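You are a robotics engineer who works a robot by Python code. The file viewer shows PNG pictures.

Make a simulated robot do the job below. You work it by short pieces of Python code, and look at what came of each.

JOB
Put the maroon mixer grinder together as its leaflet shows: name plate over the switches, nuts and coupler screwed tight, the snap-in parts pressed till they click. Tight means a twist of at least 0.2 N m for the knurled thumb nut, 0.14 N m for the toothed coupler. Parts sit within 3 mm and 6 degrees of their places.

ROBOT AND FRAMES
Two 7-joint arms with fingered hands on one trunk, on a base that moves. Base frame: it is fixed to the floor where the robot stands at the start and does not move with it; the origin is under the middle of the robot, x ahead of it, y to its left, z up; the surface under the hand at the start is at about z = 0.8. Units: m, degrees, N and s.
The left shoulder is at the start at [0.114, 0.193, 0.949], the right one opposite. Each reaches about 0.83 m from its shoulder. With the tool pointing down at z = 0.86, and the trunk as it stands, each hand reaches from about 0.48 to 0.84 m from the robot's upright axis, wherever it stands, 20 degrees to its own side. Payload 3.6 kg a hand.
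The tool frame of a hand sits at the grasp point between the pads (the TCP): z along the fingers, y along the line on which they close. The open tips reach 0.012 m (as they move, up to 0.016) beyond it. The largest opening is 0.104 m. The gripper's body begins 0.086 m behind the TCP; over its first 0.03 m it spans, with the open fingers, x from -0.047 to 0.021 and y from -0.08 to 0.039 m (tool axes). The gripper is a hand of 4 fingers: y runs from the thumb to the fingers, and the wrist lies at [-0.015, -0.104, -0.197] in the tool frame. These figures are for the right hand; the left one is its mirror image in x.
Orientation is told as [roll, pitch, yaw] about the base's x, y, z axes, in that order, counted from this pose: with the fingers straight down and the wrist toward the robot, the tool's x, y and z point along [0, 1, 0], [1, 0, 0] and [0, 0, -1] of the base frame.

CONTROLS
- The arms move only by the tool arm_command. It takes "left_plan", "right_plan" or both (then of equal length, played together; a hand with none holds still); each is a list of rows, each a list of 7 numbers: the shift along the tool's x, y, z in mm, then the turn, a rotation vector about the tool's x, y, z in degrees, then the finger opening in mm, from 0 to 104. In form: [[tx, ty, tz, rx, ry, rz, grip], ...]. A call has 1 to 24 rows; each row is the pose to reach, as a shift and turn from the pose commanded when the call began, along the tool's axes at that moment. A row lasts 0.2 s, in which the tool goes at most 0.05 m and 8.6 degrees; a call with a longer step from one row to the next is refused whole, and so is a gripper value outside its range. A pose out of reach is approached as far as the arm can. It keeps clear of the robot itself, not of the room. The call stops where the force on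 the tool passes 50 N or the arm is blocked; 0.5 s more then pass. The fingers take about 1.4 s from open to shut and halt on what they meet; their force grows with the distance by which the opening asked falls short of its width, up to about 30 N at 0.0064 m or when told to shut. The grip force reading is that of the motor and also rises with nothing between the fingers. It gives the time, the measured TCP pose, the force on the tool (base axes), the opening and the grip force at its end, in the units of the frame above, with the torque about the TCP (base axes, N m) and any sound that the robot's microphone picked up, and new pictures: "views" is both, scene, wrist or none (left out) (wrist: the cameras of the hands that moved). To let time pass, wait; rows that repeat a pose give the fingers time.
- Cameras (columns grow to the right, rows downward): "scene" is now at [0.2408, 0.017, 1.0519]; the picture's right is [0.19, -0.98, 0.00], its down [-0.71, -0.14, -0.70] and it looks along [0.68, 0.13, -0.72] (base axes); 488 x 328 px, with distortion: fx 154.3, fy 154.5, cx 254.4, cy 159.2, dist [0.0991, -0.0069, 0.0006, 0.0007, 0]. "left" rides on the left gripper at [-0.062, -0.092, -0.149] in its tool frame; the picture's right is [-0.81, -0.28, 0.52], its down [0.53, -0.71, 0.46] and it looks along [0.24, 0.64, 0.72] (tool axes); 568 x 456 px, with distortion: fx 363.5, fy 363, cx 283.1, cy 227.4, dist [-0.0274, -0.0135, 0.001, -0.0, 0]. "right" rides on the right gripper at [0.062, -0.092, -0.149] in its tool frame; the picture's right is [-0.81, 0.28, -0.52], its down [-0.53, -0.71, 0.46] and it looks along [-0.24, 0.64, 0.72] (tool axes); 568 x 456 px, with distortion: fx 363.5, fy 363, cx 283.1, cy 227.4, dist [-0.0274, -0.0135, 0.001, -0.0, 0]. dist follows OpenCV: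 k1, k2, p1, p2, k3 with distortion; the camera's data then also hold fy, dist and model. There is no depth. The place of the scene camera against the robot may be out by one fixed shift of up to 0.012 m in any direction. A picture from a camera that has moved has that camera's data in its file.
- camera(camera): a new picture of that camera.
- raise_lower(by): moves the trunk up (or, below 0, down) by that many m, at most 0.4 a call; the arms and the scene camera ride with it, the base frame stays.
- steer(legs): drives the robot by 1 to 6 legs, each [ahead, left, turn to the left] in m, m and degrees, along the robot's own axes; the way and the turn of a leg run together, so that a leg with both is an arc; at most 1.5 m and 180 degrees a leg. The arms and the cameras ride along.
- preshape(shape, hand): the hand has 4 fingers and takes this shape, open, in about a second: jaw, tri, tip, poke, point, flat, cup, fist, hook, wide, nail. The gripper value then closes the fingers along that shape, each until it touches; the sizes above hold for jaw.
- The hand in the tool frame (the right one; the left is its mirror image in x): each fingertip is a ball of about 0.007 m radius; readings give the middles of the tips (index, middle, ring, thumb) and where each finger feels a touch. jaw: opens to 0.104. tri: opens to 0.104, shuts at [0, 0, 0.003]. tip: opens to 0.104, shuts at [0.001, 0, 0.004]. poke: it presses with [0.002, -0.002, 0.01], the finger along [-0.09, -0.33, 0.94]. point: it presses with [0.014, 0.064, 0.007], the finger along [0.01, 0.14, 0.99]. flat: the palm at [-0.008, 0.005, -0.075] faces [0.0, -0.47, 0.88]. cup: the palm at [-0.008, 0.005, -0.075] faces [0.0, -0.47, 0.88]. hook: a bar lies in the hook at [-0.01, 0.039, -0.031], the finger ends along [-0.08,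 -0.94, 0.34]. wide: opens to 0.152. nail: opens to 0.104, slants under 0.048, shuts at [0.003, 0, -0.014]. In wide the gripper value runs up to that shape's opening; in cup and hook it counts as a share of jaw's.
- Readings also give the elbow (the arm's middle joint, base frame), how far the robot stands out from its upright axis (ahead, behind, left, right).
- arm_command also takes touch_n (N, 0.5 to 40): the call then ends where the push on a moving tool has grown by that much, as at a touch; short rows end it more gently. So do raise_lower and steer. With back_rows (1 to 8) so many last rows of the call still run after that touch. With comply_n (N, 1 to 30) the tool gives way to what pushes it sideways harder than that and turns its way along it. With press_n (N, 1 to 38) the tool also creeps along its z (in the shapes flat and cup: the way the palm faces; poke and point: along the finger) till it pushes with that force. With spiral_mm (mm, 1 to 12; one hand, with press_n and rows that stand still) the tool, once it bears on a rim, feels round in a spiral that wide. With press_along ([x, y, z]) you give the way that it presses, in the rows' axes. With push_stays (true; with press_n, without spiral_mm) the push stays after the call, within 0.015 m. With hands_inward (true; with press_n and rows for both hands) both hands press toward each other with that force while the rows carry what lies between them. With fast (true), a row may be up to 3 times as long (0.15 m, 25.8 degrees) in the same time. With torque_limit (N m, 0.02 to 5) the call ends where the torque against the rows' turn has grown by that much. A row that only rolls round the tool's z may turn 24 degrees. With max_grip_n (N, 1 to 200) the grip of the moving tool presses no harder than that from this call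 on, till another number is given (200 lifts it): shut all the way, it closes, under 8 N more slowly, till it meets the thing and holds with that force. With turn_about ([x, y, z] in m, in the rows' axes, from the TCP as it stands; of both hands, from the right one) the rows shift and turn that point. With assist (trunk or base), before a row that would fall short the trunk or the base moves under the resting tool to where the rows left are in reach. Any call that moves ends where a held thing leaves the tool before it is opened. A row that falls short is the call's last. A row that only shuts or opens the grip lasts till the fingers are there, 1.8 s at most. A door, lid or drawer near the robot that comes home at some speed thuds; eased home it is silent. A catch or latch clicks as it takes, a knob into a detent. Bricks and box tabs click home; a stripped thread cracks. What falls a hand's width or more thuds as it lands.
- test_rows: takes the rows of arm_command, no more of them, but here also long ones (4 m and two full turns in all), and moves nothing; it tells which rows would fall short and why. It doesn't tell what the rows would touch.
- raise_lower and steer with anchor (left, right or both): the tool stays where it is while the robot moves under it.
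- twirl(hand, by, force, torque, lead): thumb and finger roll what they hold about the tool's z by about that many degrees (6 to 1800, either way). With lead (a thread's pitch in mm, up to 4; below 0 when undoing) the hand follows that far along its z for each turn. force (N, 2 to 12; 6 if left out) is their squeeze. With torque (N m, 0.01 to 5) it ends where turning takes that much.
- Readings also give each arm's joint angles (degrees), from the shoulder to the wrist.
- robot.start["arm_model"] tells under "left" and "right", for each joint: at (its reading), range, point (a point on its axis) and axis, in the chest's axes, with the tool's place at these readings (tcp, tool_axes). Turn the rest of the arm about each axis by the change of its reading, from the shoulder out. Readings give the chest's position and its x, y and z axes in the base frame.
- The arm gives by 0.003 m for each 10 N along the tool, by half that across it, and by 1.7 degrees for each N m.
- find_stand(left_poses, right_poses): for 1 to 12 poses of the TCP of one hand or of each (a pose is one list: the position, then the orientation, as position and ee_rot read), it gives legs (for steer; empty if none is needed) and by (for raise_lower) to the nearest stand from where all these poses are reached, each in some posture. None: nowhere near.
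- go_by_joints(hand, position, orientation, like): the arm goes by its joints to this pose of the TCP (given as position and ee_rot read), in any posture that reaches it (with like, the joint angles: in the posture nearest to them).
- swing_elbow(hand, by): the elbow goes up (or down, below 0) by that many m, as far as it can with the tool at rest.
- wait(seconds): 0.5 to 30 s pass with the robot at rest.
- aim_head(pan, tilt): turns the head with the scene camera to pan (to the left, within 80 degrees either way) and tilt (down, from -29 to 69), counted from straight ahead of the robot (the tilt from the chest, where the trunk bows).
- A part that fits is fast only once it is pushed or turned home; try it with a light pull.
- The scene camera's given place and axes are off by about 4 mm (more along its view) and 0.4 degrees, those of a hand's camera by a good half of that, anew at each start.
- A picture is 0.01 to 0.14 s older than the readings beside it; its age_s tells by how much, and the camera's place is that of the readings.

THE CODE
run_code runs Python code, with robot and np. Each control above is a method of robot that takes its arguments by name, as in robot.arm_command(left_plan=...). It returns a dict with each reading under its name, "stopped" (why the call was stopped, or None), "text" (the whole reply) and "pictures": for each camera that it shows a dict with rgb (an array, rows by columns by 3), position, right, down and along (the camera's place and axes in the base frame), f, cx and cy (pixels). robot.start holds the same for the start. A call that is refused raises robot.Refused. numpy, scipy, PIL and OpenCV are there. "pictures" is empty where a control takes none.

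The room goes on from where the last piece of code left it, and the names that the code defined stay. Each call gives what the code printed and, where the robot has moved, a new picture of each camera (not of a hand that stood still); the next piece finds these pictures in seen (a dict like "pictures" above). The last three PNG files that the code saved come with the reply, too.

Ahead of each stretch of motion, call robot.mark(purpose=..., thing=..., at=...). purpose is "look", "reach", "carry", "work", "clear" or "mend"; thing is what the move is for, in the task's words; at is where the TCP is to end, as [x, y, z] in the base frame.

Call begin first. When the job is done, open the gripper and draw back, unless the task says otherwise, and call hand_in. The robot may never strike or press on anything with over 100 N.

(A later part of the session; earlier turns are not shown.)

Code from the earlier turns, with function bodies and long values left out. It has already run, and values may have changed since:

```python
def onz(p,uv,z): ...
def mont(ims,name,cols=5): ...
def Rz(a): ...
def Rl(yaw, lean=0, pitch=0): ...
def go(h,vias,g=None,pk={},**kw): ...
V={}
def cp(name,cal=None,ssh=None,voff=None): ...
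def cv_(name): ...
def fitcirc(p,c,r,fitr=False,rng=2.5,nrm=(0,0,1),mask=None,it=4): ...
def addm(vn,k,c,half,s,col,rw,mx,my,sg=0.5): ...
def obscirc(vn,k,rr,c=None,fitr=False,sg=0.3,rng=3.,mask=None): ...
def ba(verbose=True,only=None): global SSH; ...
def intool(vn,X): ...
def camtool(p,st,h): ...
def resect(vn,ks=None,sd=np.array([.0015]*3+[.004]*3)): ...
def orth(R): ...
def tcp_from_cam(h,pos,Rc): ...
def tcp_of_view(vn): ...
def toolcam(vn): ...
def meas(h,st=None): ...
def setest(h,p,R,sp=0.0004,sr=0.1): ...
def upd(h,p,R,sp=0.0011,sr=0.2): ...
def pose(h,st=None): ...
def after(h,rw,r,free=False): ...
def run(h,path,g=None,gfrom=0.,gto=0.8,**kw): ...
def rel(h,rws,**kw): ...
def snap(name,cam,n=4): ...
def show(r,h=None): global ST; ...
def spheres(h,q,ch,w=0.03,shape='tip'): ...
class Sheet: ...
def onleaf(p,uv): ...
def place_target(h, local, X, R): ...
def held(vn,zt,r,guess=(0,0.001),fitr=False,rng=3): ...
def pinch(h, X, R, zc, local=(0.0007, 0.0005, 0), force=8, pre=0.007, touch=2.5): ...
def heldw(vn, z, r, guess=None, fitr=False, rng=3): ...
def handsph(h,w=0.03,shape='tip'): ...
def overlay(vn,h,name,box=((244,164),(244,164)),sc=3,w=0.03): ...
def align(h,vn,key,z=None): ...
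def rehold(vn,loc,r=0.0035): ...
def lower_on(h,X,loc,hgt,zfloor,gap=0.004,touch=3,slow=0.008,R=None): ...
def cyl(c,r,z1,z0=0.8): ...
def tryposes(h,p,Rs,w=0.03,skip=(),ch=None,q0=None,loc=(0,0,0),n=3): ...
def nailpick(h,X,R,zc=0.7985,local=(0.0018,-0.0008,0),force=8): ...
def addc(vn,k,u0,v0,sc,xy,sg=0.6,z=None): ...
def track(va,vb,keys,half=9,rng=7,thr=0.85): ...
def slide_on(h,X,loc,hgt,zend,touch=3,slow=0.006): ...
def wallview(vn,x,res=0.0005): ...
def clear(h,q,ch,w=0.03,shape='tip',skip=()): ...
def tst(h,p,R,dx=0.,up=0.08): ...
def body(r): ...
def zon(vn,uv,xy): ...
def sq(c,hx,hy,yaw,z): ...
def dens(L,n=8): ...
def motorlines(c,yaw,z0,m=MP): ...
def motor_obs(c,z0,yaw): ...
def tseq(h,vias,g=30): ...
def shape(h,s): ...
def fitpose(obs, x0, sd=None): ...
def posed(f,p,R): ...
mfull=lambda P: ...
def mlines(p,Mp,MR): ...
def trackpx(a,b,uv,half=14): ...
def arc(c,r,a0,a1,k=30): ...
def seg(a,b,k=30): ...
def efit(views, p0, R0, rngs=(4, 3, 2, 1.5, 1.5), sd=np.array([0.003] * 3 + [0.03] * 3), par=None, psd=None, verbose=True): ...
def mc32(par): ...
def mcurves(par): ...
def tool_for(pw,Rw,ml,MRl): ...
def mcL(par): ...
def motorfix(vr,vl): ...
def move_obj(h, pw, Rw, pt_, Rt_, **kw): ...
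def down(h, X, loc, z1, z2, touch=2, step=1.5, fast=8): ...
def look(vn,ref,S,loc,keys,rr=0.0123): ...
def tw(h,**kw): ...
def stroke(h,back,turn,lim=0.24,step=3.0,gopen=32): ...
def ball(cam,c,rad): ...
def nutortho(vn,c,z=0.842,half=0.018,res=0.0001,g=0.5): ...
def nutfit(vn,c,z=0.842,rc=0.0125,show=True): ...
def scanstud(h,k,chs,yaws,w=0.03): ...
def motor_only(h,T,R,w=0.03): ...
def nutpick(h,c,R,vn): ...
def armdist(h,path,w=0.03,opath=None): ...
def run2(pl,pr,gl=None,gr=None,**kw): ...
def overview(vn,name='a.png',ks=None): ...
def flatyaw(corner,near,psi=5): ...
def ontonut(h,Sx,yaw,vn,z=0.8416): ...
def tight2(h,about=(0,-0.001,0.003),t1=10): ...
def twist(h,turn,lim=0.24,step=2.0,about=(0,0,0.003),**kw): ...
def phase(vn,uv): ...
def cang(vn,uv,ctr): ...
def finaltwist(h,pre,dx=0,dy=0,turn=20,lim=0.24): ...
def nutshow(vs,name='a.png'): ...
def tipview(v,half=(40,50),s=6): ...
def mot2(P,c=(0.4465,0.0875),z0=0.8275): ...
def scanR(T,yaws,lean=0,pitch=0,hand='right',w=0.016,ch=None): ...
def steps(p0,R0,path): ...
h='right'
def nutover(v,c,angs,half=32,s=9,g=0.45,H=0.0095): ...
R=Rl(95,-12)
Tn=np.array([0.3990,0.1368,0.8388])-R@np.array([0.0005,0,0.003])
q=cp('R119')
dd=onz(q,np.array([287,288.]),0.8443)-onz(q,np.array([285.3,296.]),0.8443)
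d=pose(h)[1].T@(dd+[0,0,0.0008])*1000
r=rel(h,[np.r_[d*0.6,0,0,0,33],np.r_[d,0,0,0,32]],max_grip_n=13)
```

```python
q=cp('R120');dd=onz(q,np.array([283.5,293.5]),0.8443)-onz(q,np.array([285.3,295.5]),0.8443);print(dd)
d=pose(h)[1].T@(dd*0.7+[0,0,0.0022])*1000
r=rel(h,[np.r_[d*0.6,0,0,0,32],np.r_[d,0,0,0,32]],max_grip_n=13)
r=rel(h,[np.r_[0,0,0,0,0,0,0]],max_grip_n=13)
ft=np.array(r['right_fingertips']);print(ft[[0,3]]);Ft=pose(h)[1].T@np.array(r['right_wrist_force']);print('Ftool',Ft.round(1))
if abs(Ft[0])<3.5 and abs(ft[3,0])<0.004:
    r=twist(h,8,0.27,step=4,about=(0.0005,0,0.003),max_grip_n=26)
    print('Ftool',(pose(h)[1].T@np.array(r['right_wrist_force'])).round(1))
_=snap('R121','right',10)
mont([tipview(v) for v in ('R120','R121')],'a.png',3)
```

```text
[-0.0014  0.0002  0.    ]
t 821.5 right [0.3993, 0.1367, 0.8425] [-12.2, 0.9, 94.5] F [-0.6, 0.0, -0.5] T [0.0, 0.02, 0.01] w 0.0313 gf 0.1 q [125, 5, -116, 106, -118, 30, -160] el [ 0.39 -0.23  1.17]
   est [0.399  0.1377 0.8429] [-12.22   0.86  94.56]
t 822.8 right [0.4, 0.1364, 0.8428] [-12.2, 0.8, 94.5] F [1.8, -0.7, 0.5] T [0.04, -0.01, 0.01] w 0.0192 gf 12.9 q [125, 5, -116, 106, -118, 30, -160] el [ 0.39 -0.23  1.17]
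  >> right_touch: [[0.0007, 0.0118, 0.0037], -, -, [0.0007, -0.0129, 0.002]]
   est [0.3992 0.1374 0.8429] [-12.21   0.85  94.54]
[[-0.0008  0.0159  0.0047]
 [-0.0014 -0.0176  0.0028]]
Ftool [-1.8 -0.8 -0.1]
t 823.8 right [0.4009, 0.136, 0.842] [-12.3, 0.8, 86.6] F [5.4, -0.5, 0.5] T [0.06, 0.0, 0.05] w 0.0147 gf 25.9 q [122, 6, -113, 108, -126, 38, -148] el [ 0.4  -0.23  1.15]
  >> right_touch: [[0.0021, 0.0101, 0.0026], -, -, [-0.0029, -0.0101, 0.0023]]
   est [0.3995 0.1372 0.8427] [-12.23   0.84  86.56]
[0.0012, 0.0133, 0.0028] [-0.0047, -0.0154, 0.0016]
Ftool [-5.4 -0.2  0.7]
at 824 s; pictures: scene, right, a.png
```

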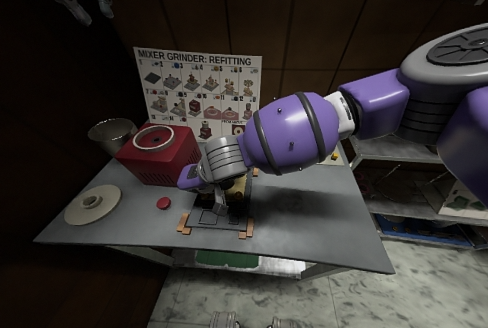

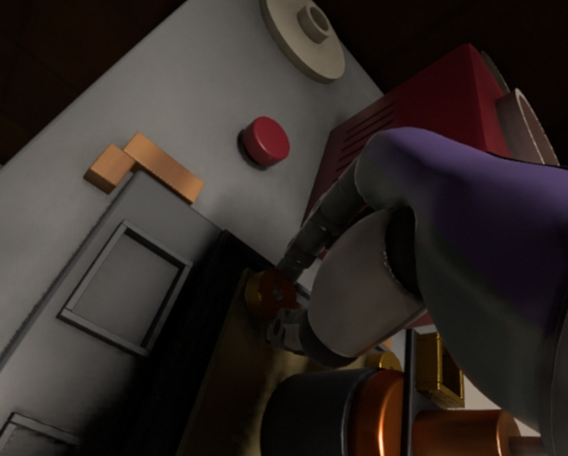

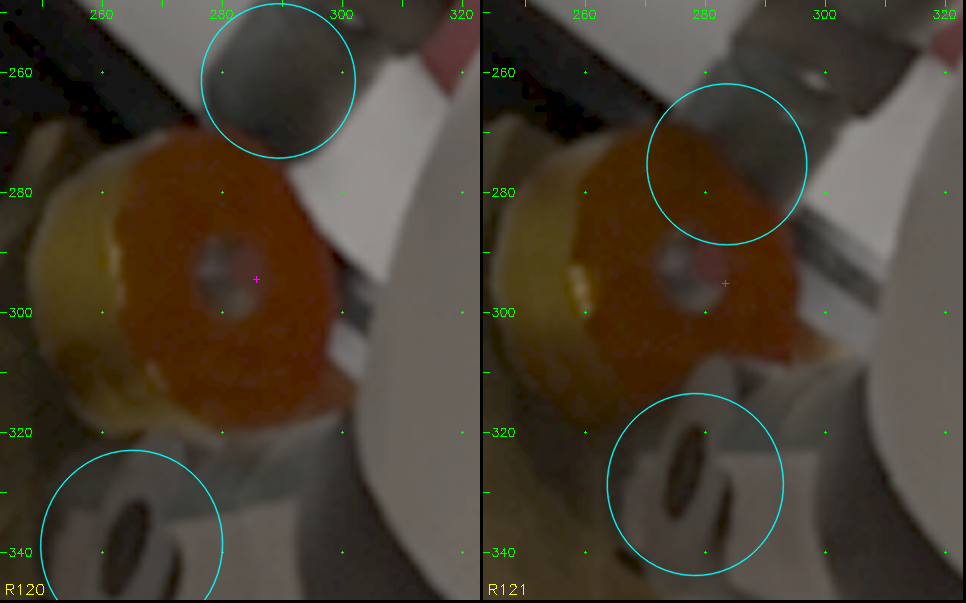

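```python
mont([tipview(v,(36,46),4) for v in ('R89','R90','R91','R92','R93','R101','R102','R103','R104','R111','R112','R121')],'a.png',4)
for v in ('R90','R91','R92','R93','R101','R102','R103','R104','R112','R113','R121'):
    print(v,V[v]['st'].get('right_touch'),V[v]['st']['right_ft_torque'],V[v]['st']['right_wrist_force'],V[v]['st']['right_position'])
```

```text
R90 [[0.0007, 0.0117, 0.0028], None, None, [0.0005, -0.0138, 0.002]] [-0.03, 0.04, 0.04] [-0.4, -0.3, 0.1] [0.4935, 0.138, 0.8416]
R91 [[-0.0002, 0.0114, 0.0029], None, None, [-0.0007, -0.0132, 0.0019]] [0.03, -0.04, 0.12] [0.5, 0.1, 1.2] [0.4943, 0.1385, 0.8422]
R92 [[0.0006, 0.0109, 0.0034], None, None, [-0.0006, -0.0141, 0.0021]] [0.02, 0.0, 0.2] [0.1, -0.7, 0.2] [0.4941, 0.1384, 0.8422]
R93 [[-0.0005, 0.0103, 0.0031], None, None, [0.0019, -0.0139, 0.0018]] [0.01, -0.02, 0.29] [-0.7, -1.4, 0.2] [0.493, 0.1373, 0.8409]
R101 [[0.0009, 0.0101, 0.0041], None, None, [0.0006, -0.0148, 0.0034]] [-0.06, 0.04, -0.02] [0.7, -0.3, 0.3] [0.4986, 0.0394, 0.8425]
R102 [[0.0007, 0.01, 0.0027], None, None, [-0.0011, -0.0142, 0.0028]] [-0.02, 0.03, 0.03] [-0.6, -1.1, -0.4] [0.4981, 0.0394, 0.8422]
R103 [[0.0013, 0.0107, 0.0034], None, None, [-0.0027, -0.014, 0.0021]] [0.05, -0.04, 0.18] [2.2, 2.0, 0.2] [0.4967, 0.0391, 0.8425]
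R104 [[0.0005, 0.01, 0.0038], None, None, [-0.0019, -0.0131, 0.0024]] [-0.03, -0.01, 0.25] [0.0, -1.5, -0.6] [0.4968, 0.0391, 0.8424]
R112 [[0.0009, 0.0094, 0.004], None, None, [-0.0032, -0.014, 0.003]] [0.0, -0.02, 0.08] [2.0, 0.1, 0.1] [0.397, 0.0365, 0.8413]
R113 [[0.0002, 0.0104, 0.004], None, None, [-0.0038, -0.0125, 0.002]] [-0.04, -0.02, 0.24] [0.7, -1.9, -0.3] [0.3968, 0.0362, 0.8414]
R121 [[0.0021, 0.0101, 0.0026], None, None, [-0.0029, -0.0101, 0.0023]] [0.06, 0.0, 0.05] [5.4, -0.5, 0.5] [0.4009, 0.136, 0.842]
at 824 s; pictures: a.png
```

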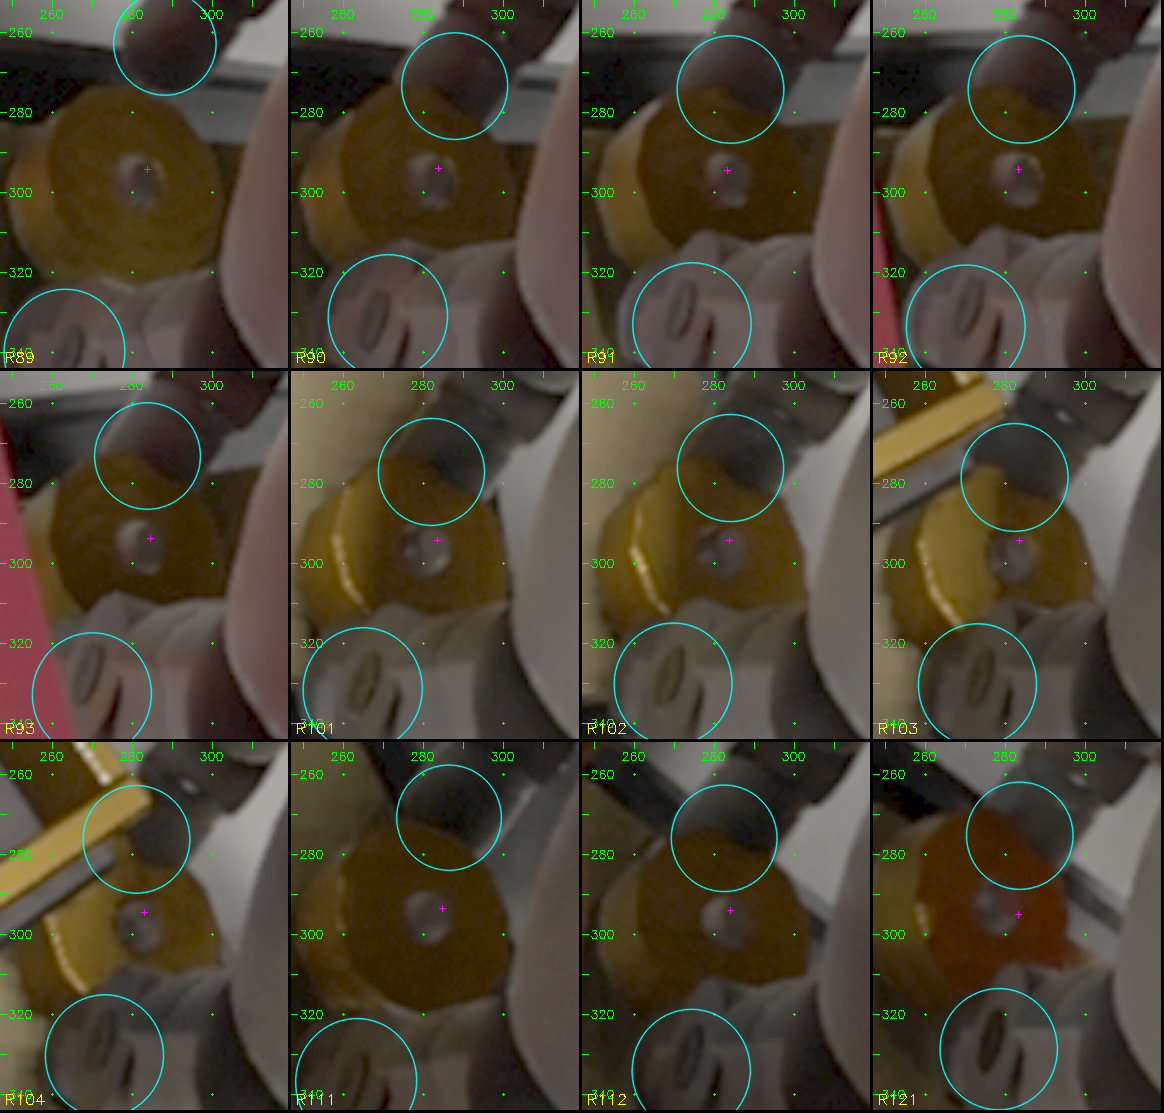

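```python
r=rel(h,[np.r_[0,0,0,0,0,0,33]],max_grip_n=15)
setest(h,*meas(h),0.0008,0.15)
_=snap('R122','right',10)
mont([tipview(v) for v in ('R121','R122')],'a.png',3)
nutshow([('R119',(285,288)),('R122',(282,294))],'b.png')
```

```text
t 825.7 right [0.4003, 0.1356, 0.842] [-12.1, 0.9, 86.6] F [-0.1, -0.3, -0.6] T [0.0, 0.01, 0.01] w 0.0349 gf 0.1 q [122, 6, -113, 108, -126, 38, -148] el [ 0.4  -0.23  1.15]
   est [0.4002 0.1368 0.8425] [-12.21   0.85  86.57]
R119 [0.3977 0.1378 0.8443]
R122 [0.3996 0.136  0.8443]
at 826 s; pictures: scene, right, a.png, b.png
```

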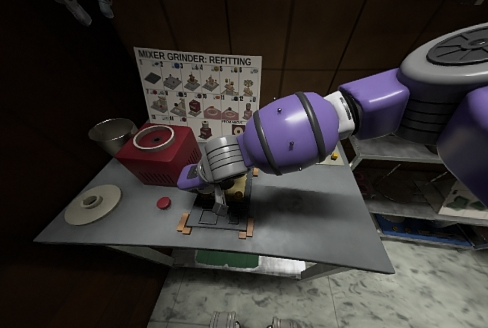

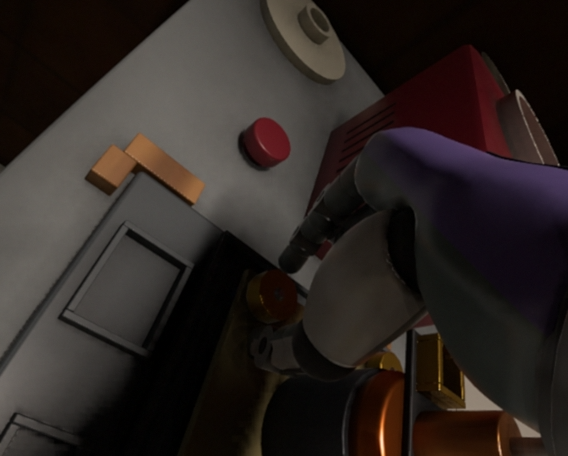

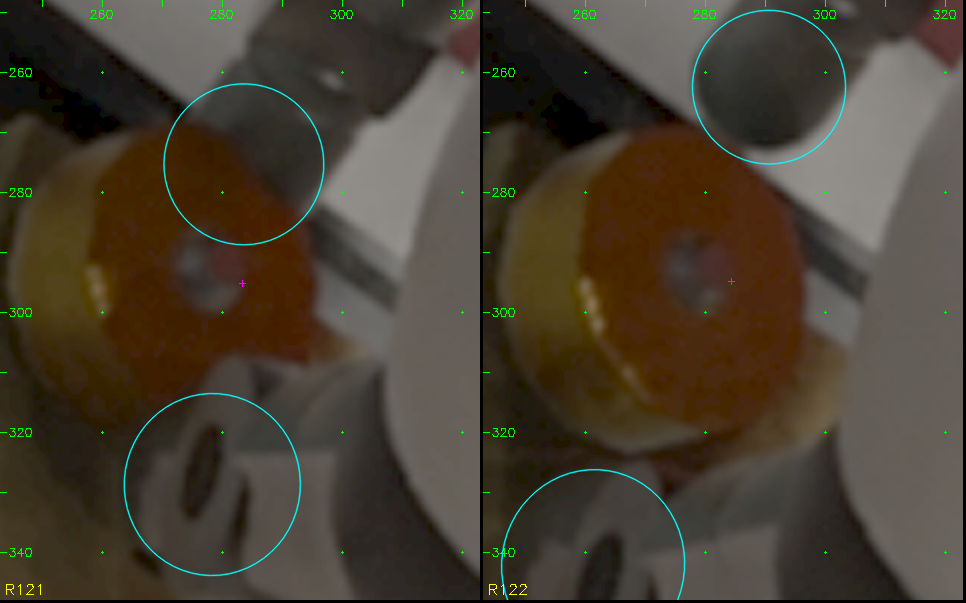

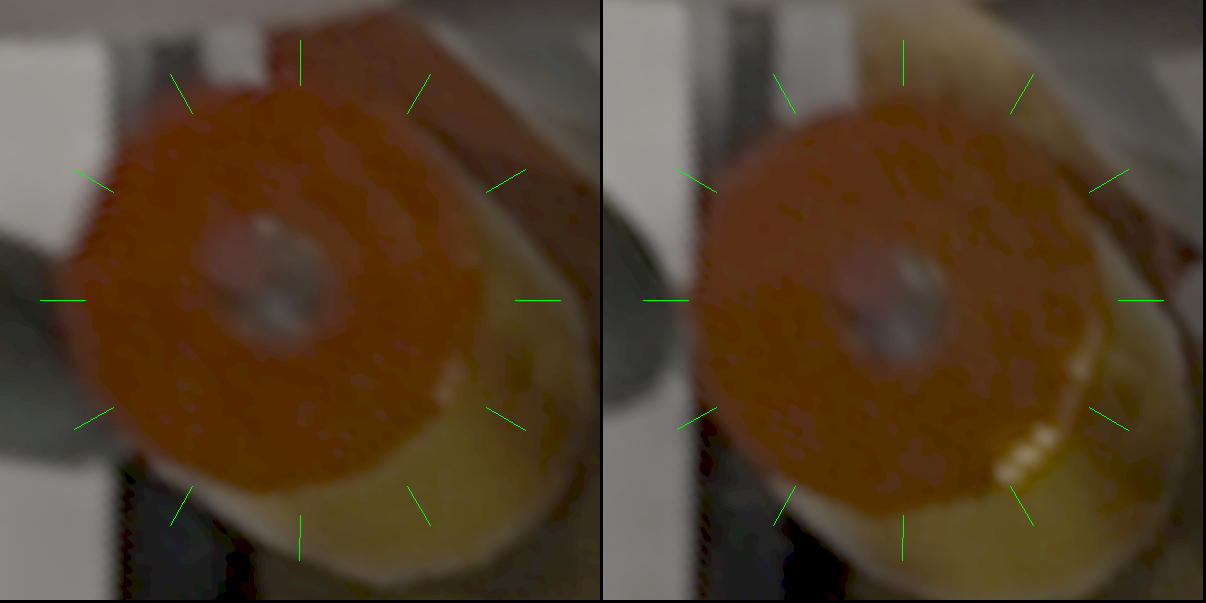

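```python
p,R=pose(h);R2=Rz(9.5)@R
dw=R[:,0]*0.0022/np.linalg.norm(R[:2,0])+R[:,1]*0.0026;dw[2]=0
r=go(h,[(p+dw,R2)],32,pk=dict(n=2))
_=snap('R123','right',10)
mont([tipview(v) for v in ('R122','R123')],'a.png',3)
```

```text
t 826.6 right [0.3966, 0.1404, 0.8428] [-12.2, 0.9, 95.9] F [0.9, -0.7, -0.1] T [0.01, 0.03, -0.02] w 0.0328 gf 0.1 q [126, 5, -116, 106, -116, 30, -162] el [ 0.4  -0.22  1.17]
   est [0.3984 0.1394 0.8421] [-12.15   0.85  96.05]
at 827 s; pictures: scene, right, a.png
```

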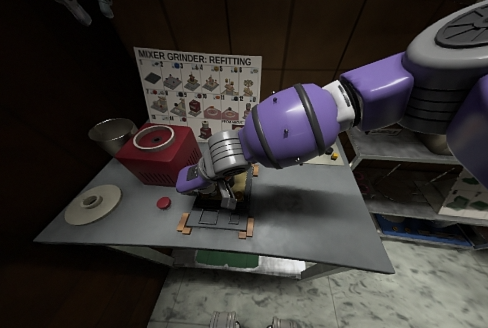

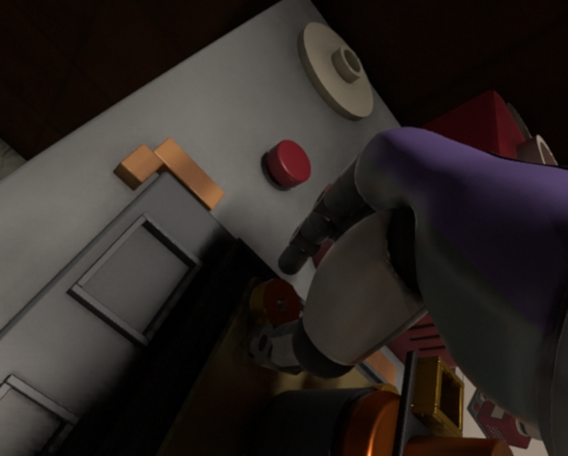

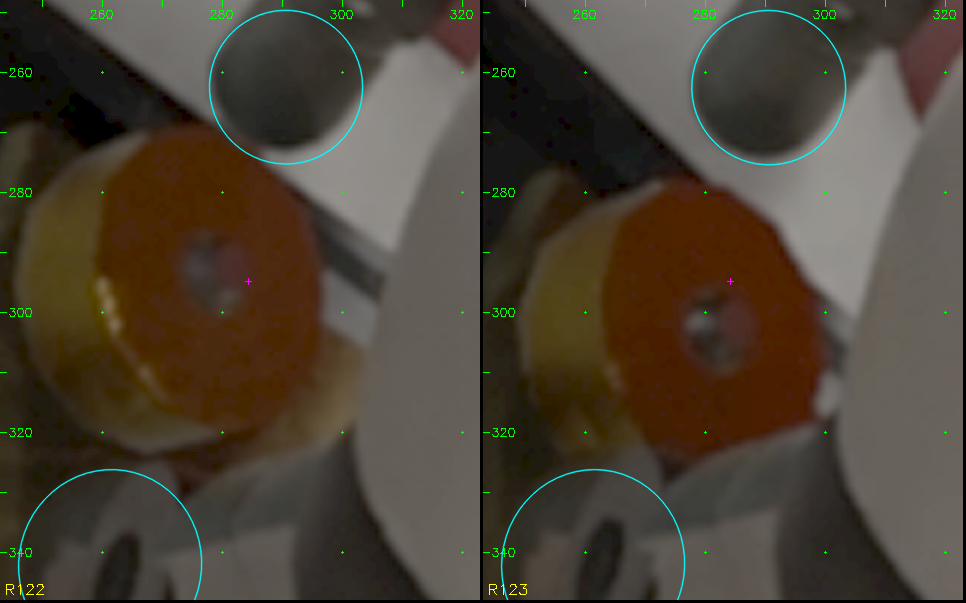

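```python
r=rel(h,[np.r_[-0.8,-1.2,0.2,0,0,0,29],np.r_[-0.8,-1.2,0.2,0,0,0,0]],max_grip_n=15)
ft=np.array(r['right_fingertips']);print(ft[[0,3]]);Ft=pose(h)[1].T@np.array(r['right_wrist_force']);print('Ftool',Ft.round(1))
if abs(Ft[0])<3.5 and abs(ft[3,0])<0.004 and r['right_grip_force']>7:
    r=twist(h,14,0.27,step=7,about=(0.0,-0.002,0.003),max_grip_n=24)
    print('Ftool',(pose(h)[1].T@np.array(r['right_wrist_force'])).round(1))
_=snap('R124','right',10)
mont([tipview(v) for v in ('R123','R124')],'a.png',3)
```

```text
t 828.3 right [0.398, 0.1385, 0.8417] [-12.1, 0.9, 95.7] F [1.4, -0.5, -0.3] T [0.02, -0.04, -0.07] w 0.0198 gf 14.8 q [126, 5, -116, 106, -116, 30, -162] el [ 0.4  -0.22  1.17]
  >> right_touch: [[0.0023, 0.0094, 0.0028], -, -, [0.0006, -0.0154, 0.003]]
   est [0.399  0.1386 0.8419] [-12.17   0.88  95.95]
[[-0.0004  0.014   0.0041]
 [ 0.0016 -0.0216  0.0031]]
Ftool [-1.2 -0.6  0.6]
t 829.2 right [0.3879, 0.1406, 0.8395] [-11.0, 0.7, 82.8] F [-15.8, 4.5, -2.8] T [0.11, 0.12, 0.04] w 0.0091 gf 24.3 q [120, 5, -112, 110, -130, 43, -142] el [ 0.39 -0.22  1.14]
  >> right_touch: [[-0.0006, 0.003, 0.0032], -, -, [0.0008, -0.0062, 0.0035]]
   !! pose off from the expected by [-11.1   2.   -2.4]
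   !! turn off by [0.3 1.1 0.8]
   est [0.388  0.1406 0.8395] [-11.    0.7  82.8]
[0.0032, 0.0006, 0.0001] [0.005, -0.0054, 0.0001]
Ftool [16.5  2.5 -0.4]
at 829 s; pictures: scene, right, a.png
```

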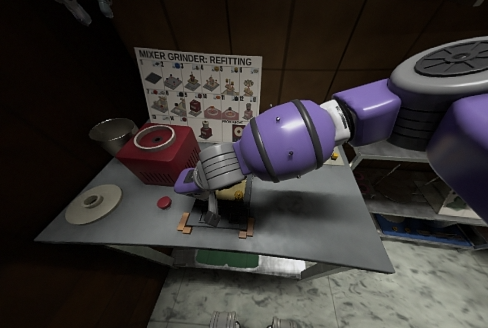

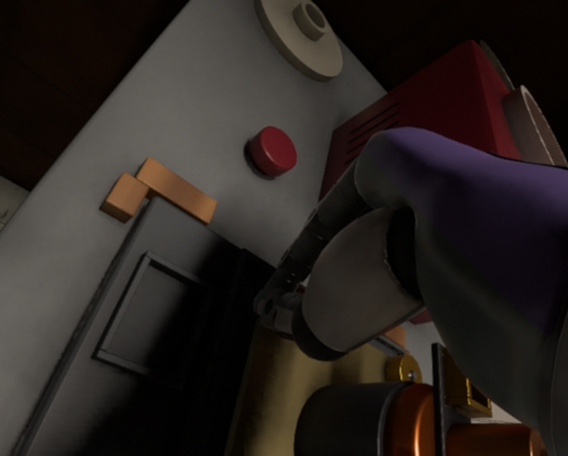

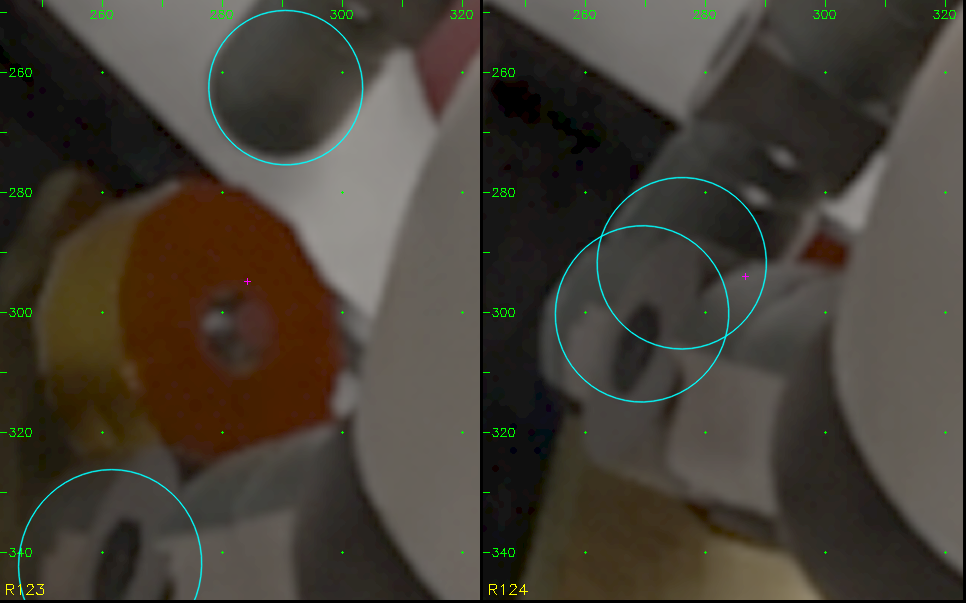

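```python
robot.mark(purpose='mend',thing='knurled thumb nut',at=[0.3985,0.138,0.842])
r=rel(h,[np.r_[0,0,0,0,0,0,35]],max_grip_n=15)
print(r['right_fingertips'])
setest(h,*meas(h),0.0008,0.15)
_=snap('R125','right',10)
mont([tipview(v) for v in ('R123','R125')],'a.png',3)
nutshow([('R122',(282,294)),('R125',(284,298))],'b.png')
```

```text
t 831.7 right [0.3855, 0.142, 0.8406] [-10.7, 0.7, 82.9] F [0.2, -0.4, 3.9] T [-0.12, 0.02, 0.0] w 0.0335 gf 0.0 q [120, 5, -112, 110, -130, 43, -142] el [ 0.4  -0.22  1.14]
   est [0.3871 0.1415 0.8403] [-10.89   0.69  82.86]
[[0.0001, 0.0252, 0.0038], [-0.0093, -0.0036, -0.048], [-0.0247, -0.0072, -0.0557], [0.0, -0.026, 0.0036]]
R122 [0.3996 0.136  0.8443]
R125 [0.3849 0.1396 0.8443]
at 832 s; pictures: scene, right, a.png, b.png
```

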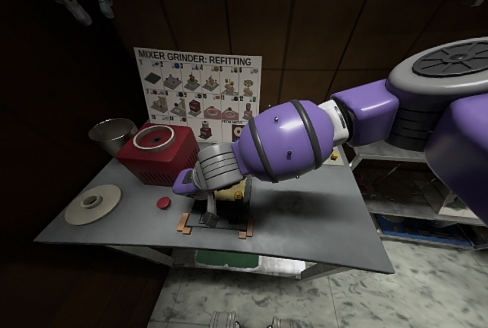

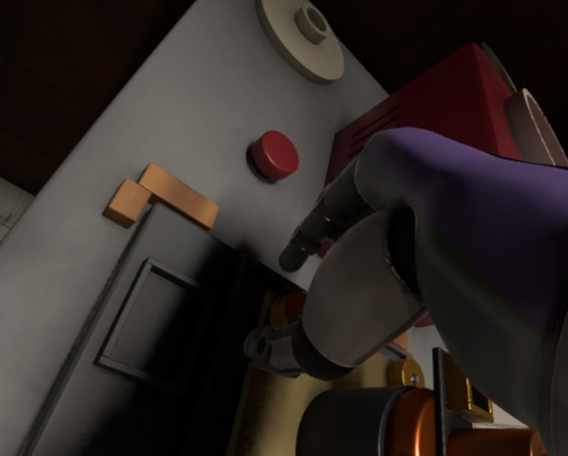

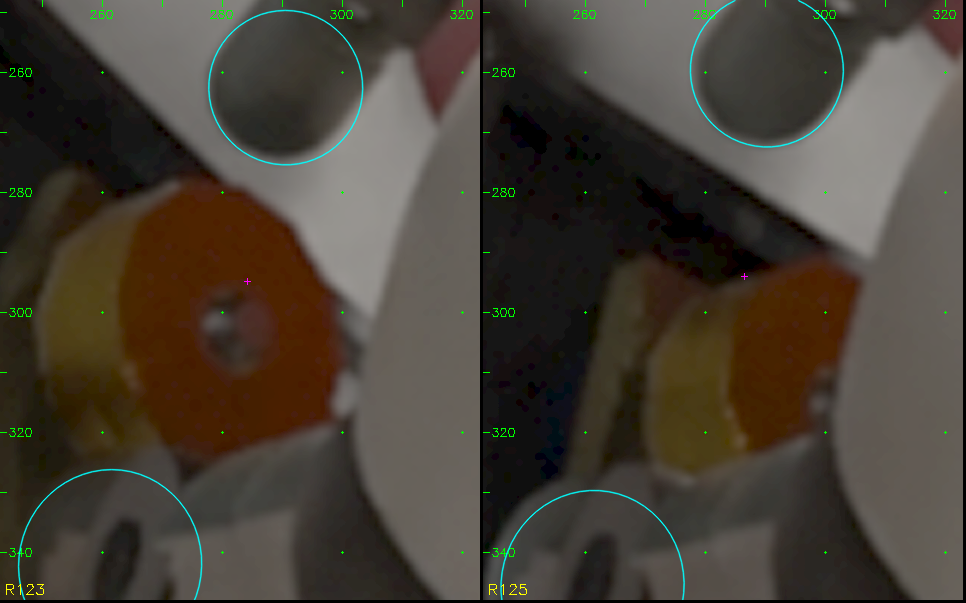

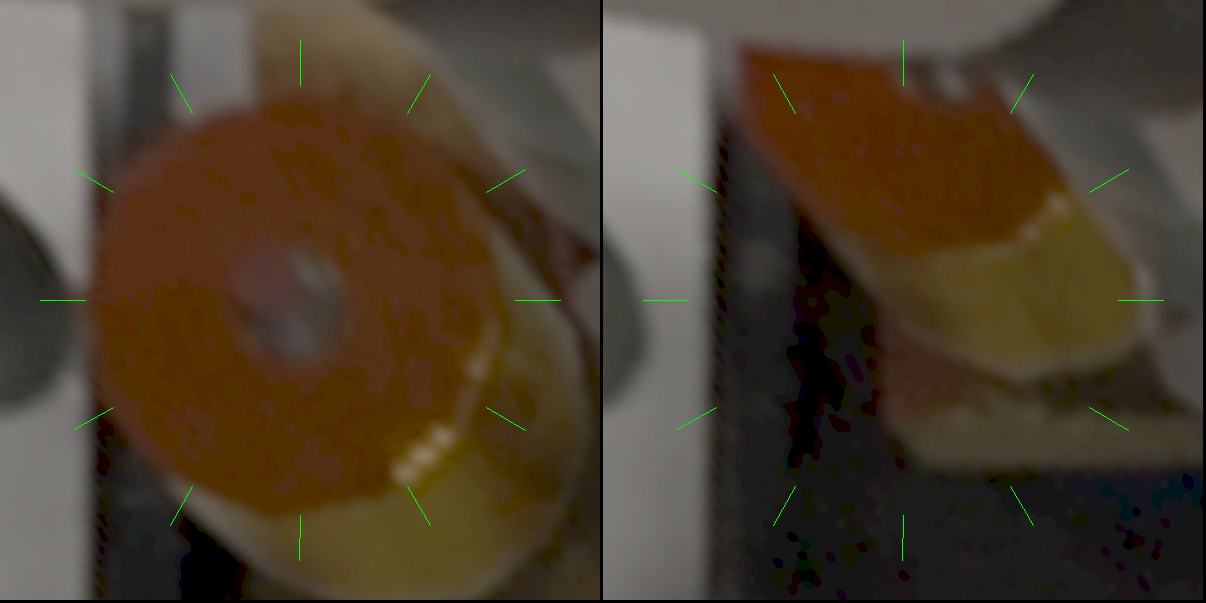

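```python
setest(h,np.array([0.3982,0.1385,0.842]),Rz(-14)@Rl(96,-12),0.002,0.4)
p,R=pose(h)
r=go(h,[(p+[0,0,0.001],Rz(-13)@R)],35,pk=dict(n=3))
_=snap('R126','right',10)
mont([tipview(v) for v in ('R123','R126')],'a.png',3)
nutshow([('R122',(282,294)),('R126',(284,298))],'b.png')
```

```text
t 832.8 right [0.3973, 0.1382, 0.8434] [-12.2, 0.9, 69.0] F [0.2, -0.1, -0.1] T [0.02, 0.0, -0.04] w 0.0329 gf 0.1 q [118, 4, -109, 111, -136, 56, -128] el [ 0.4  -0.22  1.13]
   est [0.3975 0.1383 0.8433] [-12.16   0.72  69.  ]
R122 [0.3996 0.136  0.8443]
R126 [0.3997 0.1376 0.8443]
at 833 s; pictures: scene, right, a.png, b.png
```

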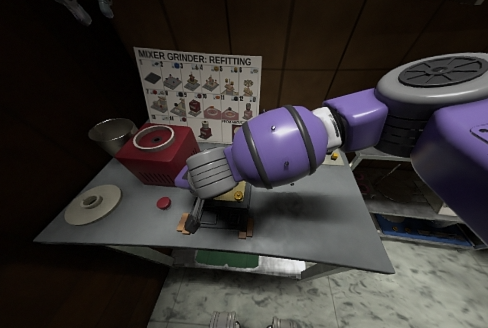

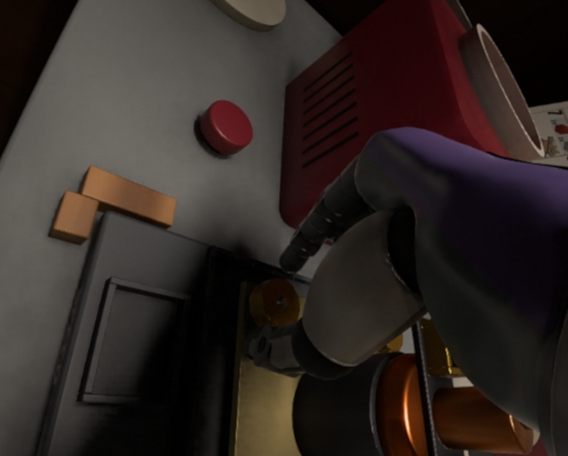

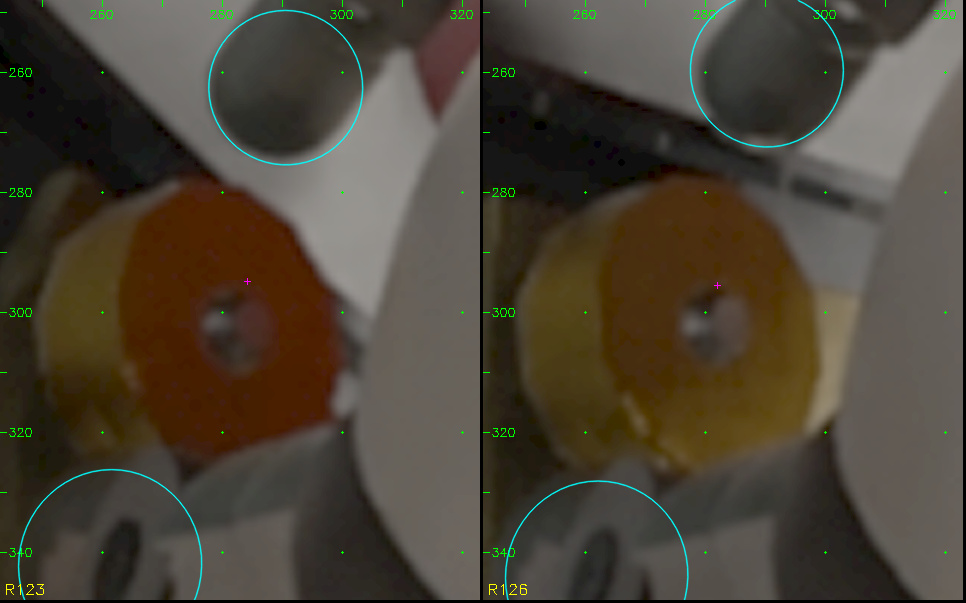

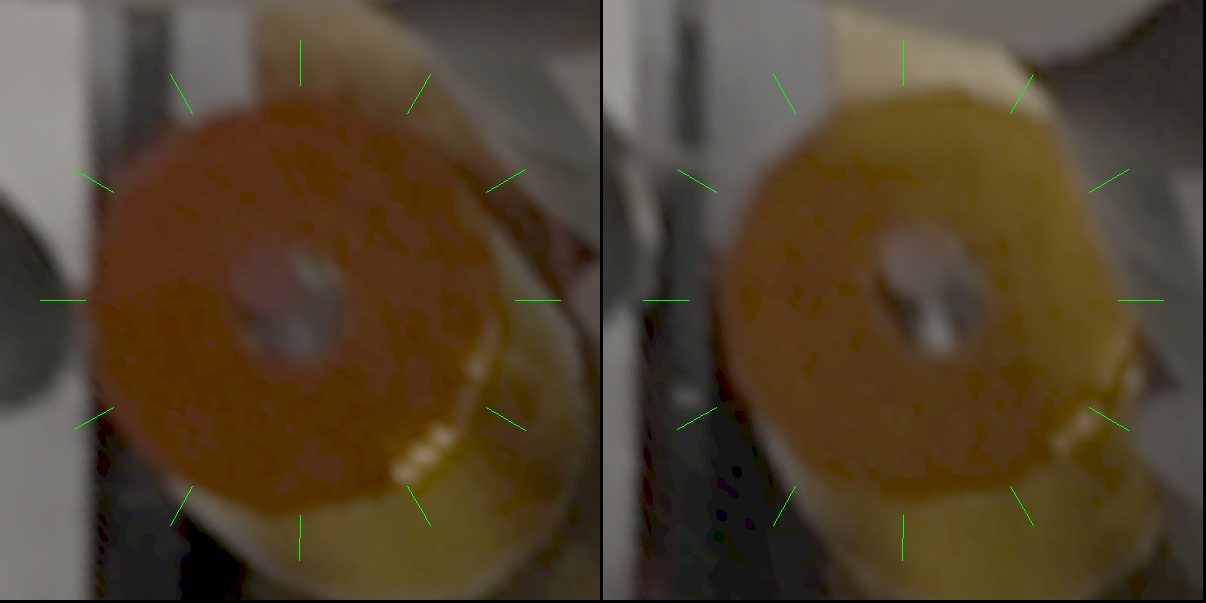

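```python
robot.mark(purpose='work',thing='knurled thumb nut',at=[0.3993,0.137,0.842])
d=np.array([-2.2,-0.4,0.9])
r=rel(h,[np.r_[d*0.6,0,0,0,32],np.r_[d,0,0,0,29],np.r_[d,0,0,0,0]],max_grip_n=16)
ft=np.array(r['right_fingertips']);print(ft[[0,3]]);Ft=pose(h)[1].T@np.array(r['right_wrist_force']);print('Ftool',Ft.round(1))
if abs(Ft[0])<3.5 and abs(ft[3,0])<0.004 and r['right_grip_force']>7:
    r=twist(h,8,0.3,step=8,about=(0.0,-0.001,0.003),max_grip_n=17)
    print('Ftool',(pose(h)[1].T@np.array(r['right_wrist_force'])).round(1))
_=snap('R127','right',10)
mont([tipview(v) for v in ('R126','R127')],'a.png',3)
```

```text
t 834.5 right [0.4, 0.138, 0.8449] [-12.4, 1.0, 69.4] F [1.1, 0.2, -0.6] T [0.02, -0.01, -0.01] w 0.0189 gf 15.9 q [118, 4, -109, 110, -136, 55, -128] el [ 0.4  -0.22  1.13]
  >> right_touch: [[0.0016, 0.0108, 0.0041], -, -, [-0.0007, -0.0141, 0.0015]]
   est [0.4003 0.1376 0.8437] [-12.27   0.86  69.16]
[[ 0.0011  0.0142  0.004 ]
 [ 0.0001 -0.019   0.0028]]
Ftool [-0.8  0.6  0.8]
t 835.2 right [0.3995, 0.1382, 0.845] [-12.1, 0.6, 61.1] F [1.7, 2.5, -0.7] T [0.09, -0.05, 0.12] w 0.0172 gf 17.2 q [116, 2, -108, 111, -139, 63, -120] el [ 0.4  -0.21  1.12]
  >> right_touch: [[0.0008, 0.01, 0.0047], -, -, [-0.001, -0.0146, 0.002]]
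   est [0.4001 0.1377 0.844 ] [-12.22   0.79  61.14]
[0.0011, 0.0142, 0.004] [-0.0031, -0.0182, 0.0015]
Ftool [-0.1  3.   0.7]
at 835 s; pictures: scene, right, a.png
```

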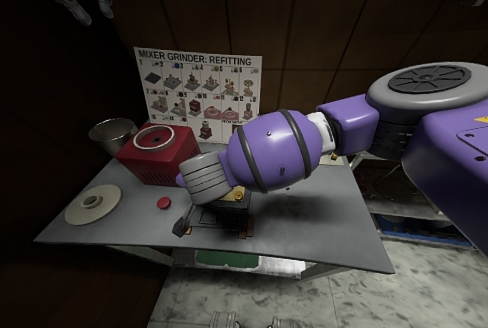

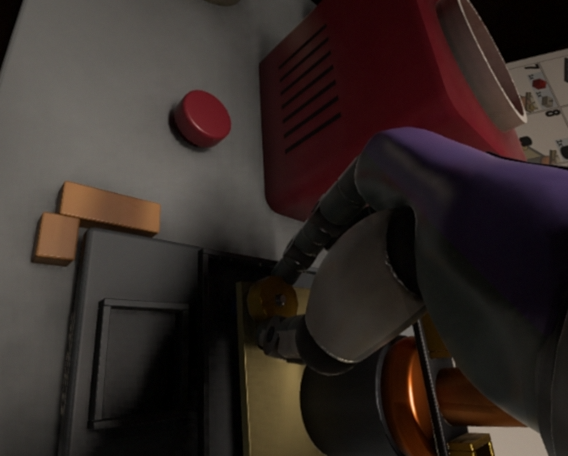

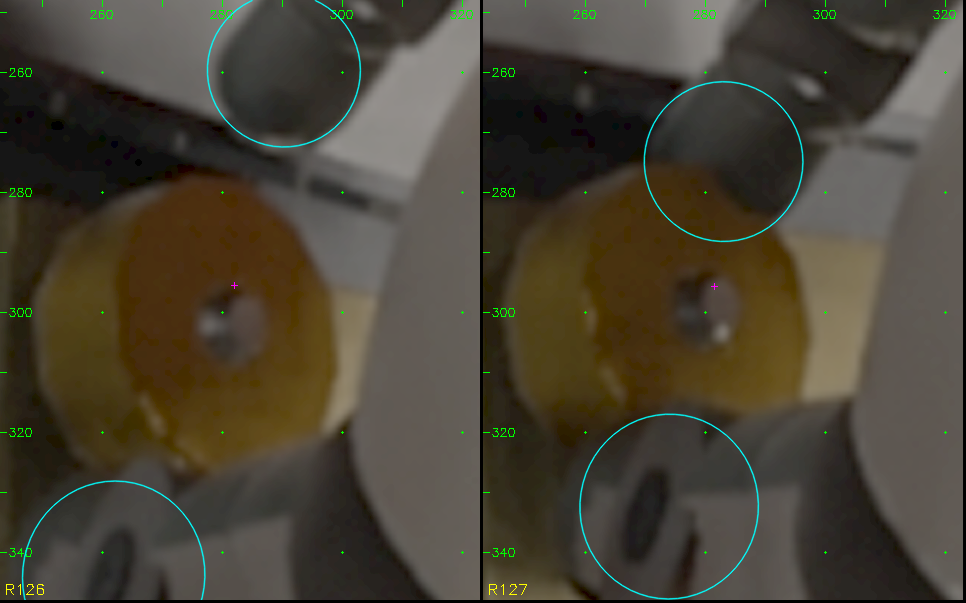

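```python
def twist2(h,turn,lim,dz=0.,about=(0,-0.001,0.003),**kw):
    Rm=pose(h)[1];ax=Rm.T@np.array([0,0,-1.]);n=int(np.ceil(turn/8.4))
    r=rel(h,[np.r_[ax*dz*(i+1)/n,ax*turn*(i+1)/n,0] for i in range(n)],torque_limit=lim,turn_about=list(about),**kw)
    print(r[h+'_fingertips'][0],r[h+'_fingertips'][3],'Ftool',(pose(h)[1].T@np.array(r[h+'_wrist_force'])).round(1));return r
r=twist2(h,6,0.2,dz=1.0,max_grip_n=18)
_=snap('R128','right',10)
mont([tipview(v) for v in ('R127','R128')],'a.png',3)
```

```text
t 835.9 right [0.402, 0.1348, 0.8433] [-12.3, 0.5, 55.1] F [4.1, -2.7, 2.4] T [-0.03, 0.0, 0.06] w 0.0169 gf 18.0 q [115, 1, -107, 110, -140, 68, -115] el [ 0.4  -0.2   1.12]
  >> right_touch: [[0.0021, 0.0089, 0.0034], -, -, [0.0007, -0.0139, 0.0019]]
   est [0.4005 0.1373 0.843 ] [-12.25   0.69  55.14]
[0.0005, 0.013, 0.0037] [-0.0007, -0.0182, 0.0033] Ftool [-5.3  0.1 -1.3]
at 836 s; pictures: scene, right, a.png
```

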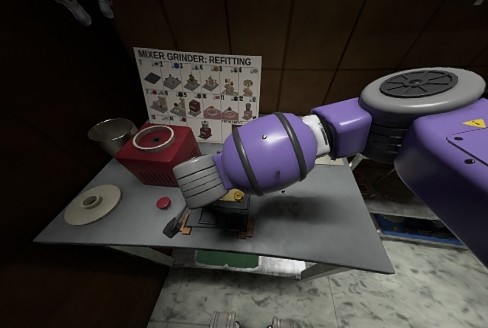

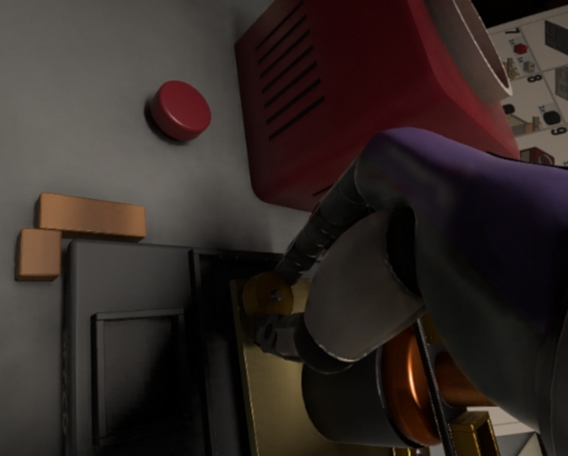

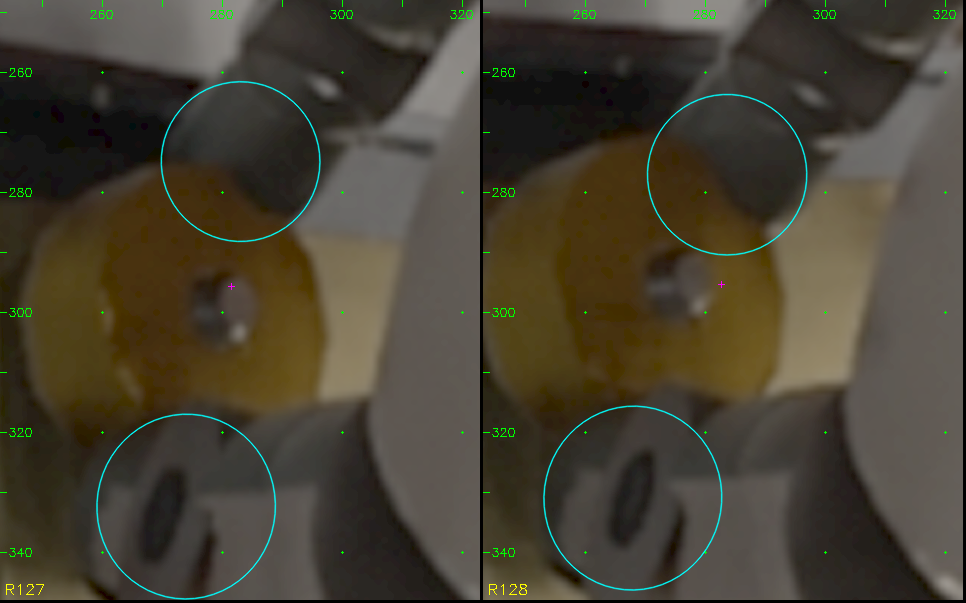

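```python
r=rel(h,[np.r_[0,0,0,0,0,0,32]],max_grip_n=16)
setest(h,np.array([0.4000,0.1378,0.8432]),pose(h)[1],0.0012,0.2)
p,R=pose(h)
r=go(h,[(p+[0,0,-0.0006],Rz(14)@R)],32,pk=dict(n=3))
_=snap('R129','right',10)
mont([tipview(v) for v in ('R127','R129')],'a.png',3)
nutshow([('R126',(284,298)),('R129',(282,297))],'b.png')
```

```text
t 838.2 right [0.4038, 0.1351, 0.843] [-12.4, 0.6, 54.9] F [-0.6, -0.4, -0.2] T [0.01, 0.03, -0.01] w 0.0317 gf 0.0 q [116, 1, -107, 110, -140, 68, -115] el [ 0.4  -0.2   1.12]
   est [0.4014 0.1366 0.8431] [-12.28   0.65  55.1 ]
t 839.1 right [0.3994, 0.1383, 0.8411] [-12.5, 0.8, 69.1] F [-0.1, -0.3, 0.3] T [0.04, -0.03, -0.01] w 0.0317 gf 0.0 q [118, 4, -109, 110, -137, 56, -128] el [ 0.4  -0.22  1.13]
   est [0.3997 0.1381 0.8418] [-12.4    0.73  69.1 ]
R126 [0.3997 0.1376 0.8443]
R129 [0.3983 0.1368 0.8443]
at 839 s; pictures: scene, right, a.png, b.png
```

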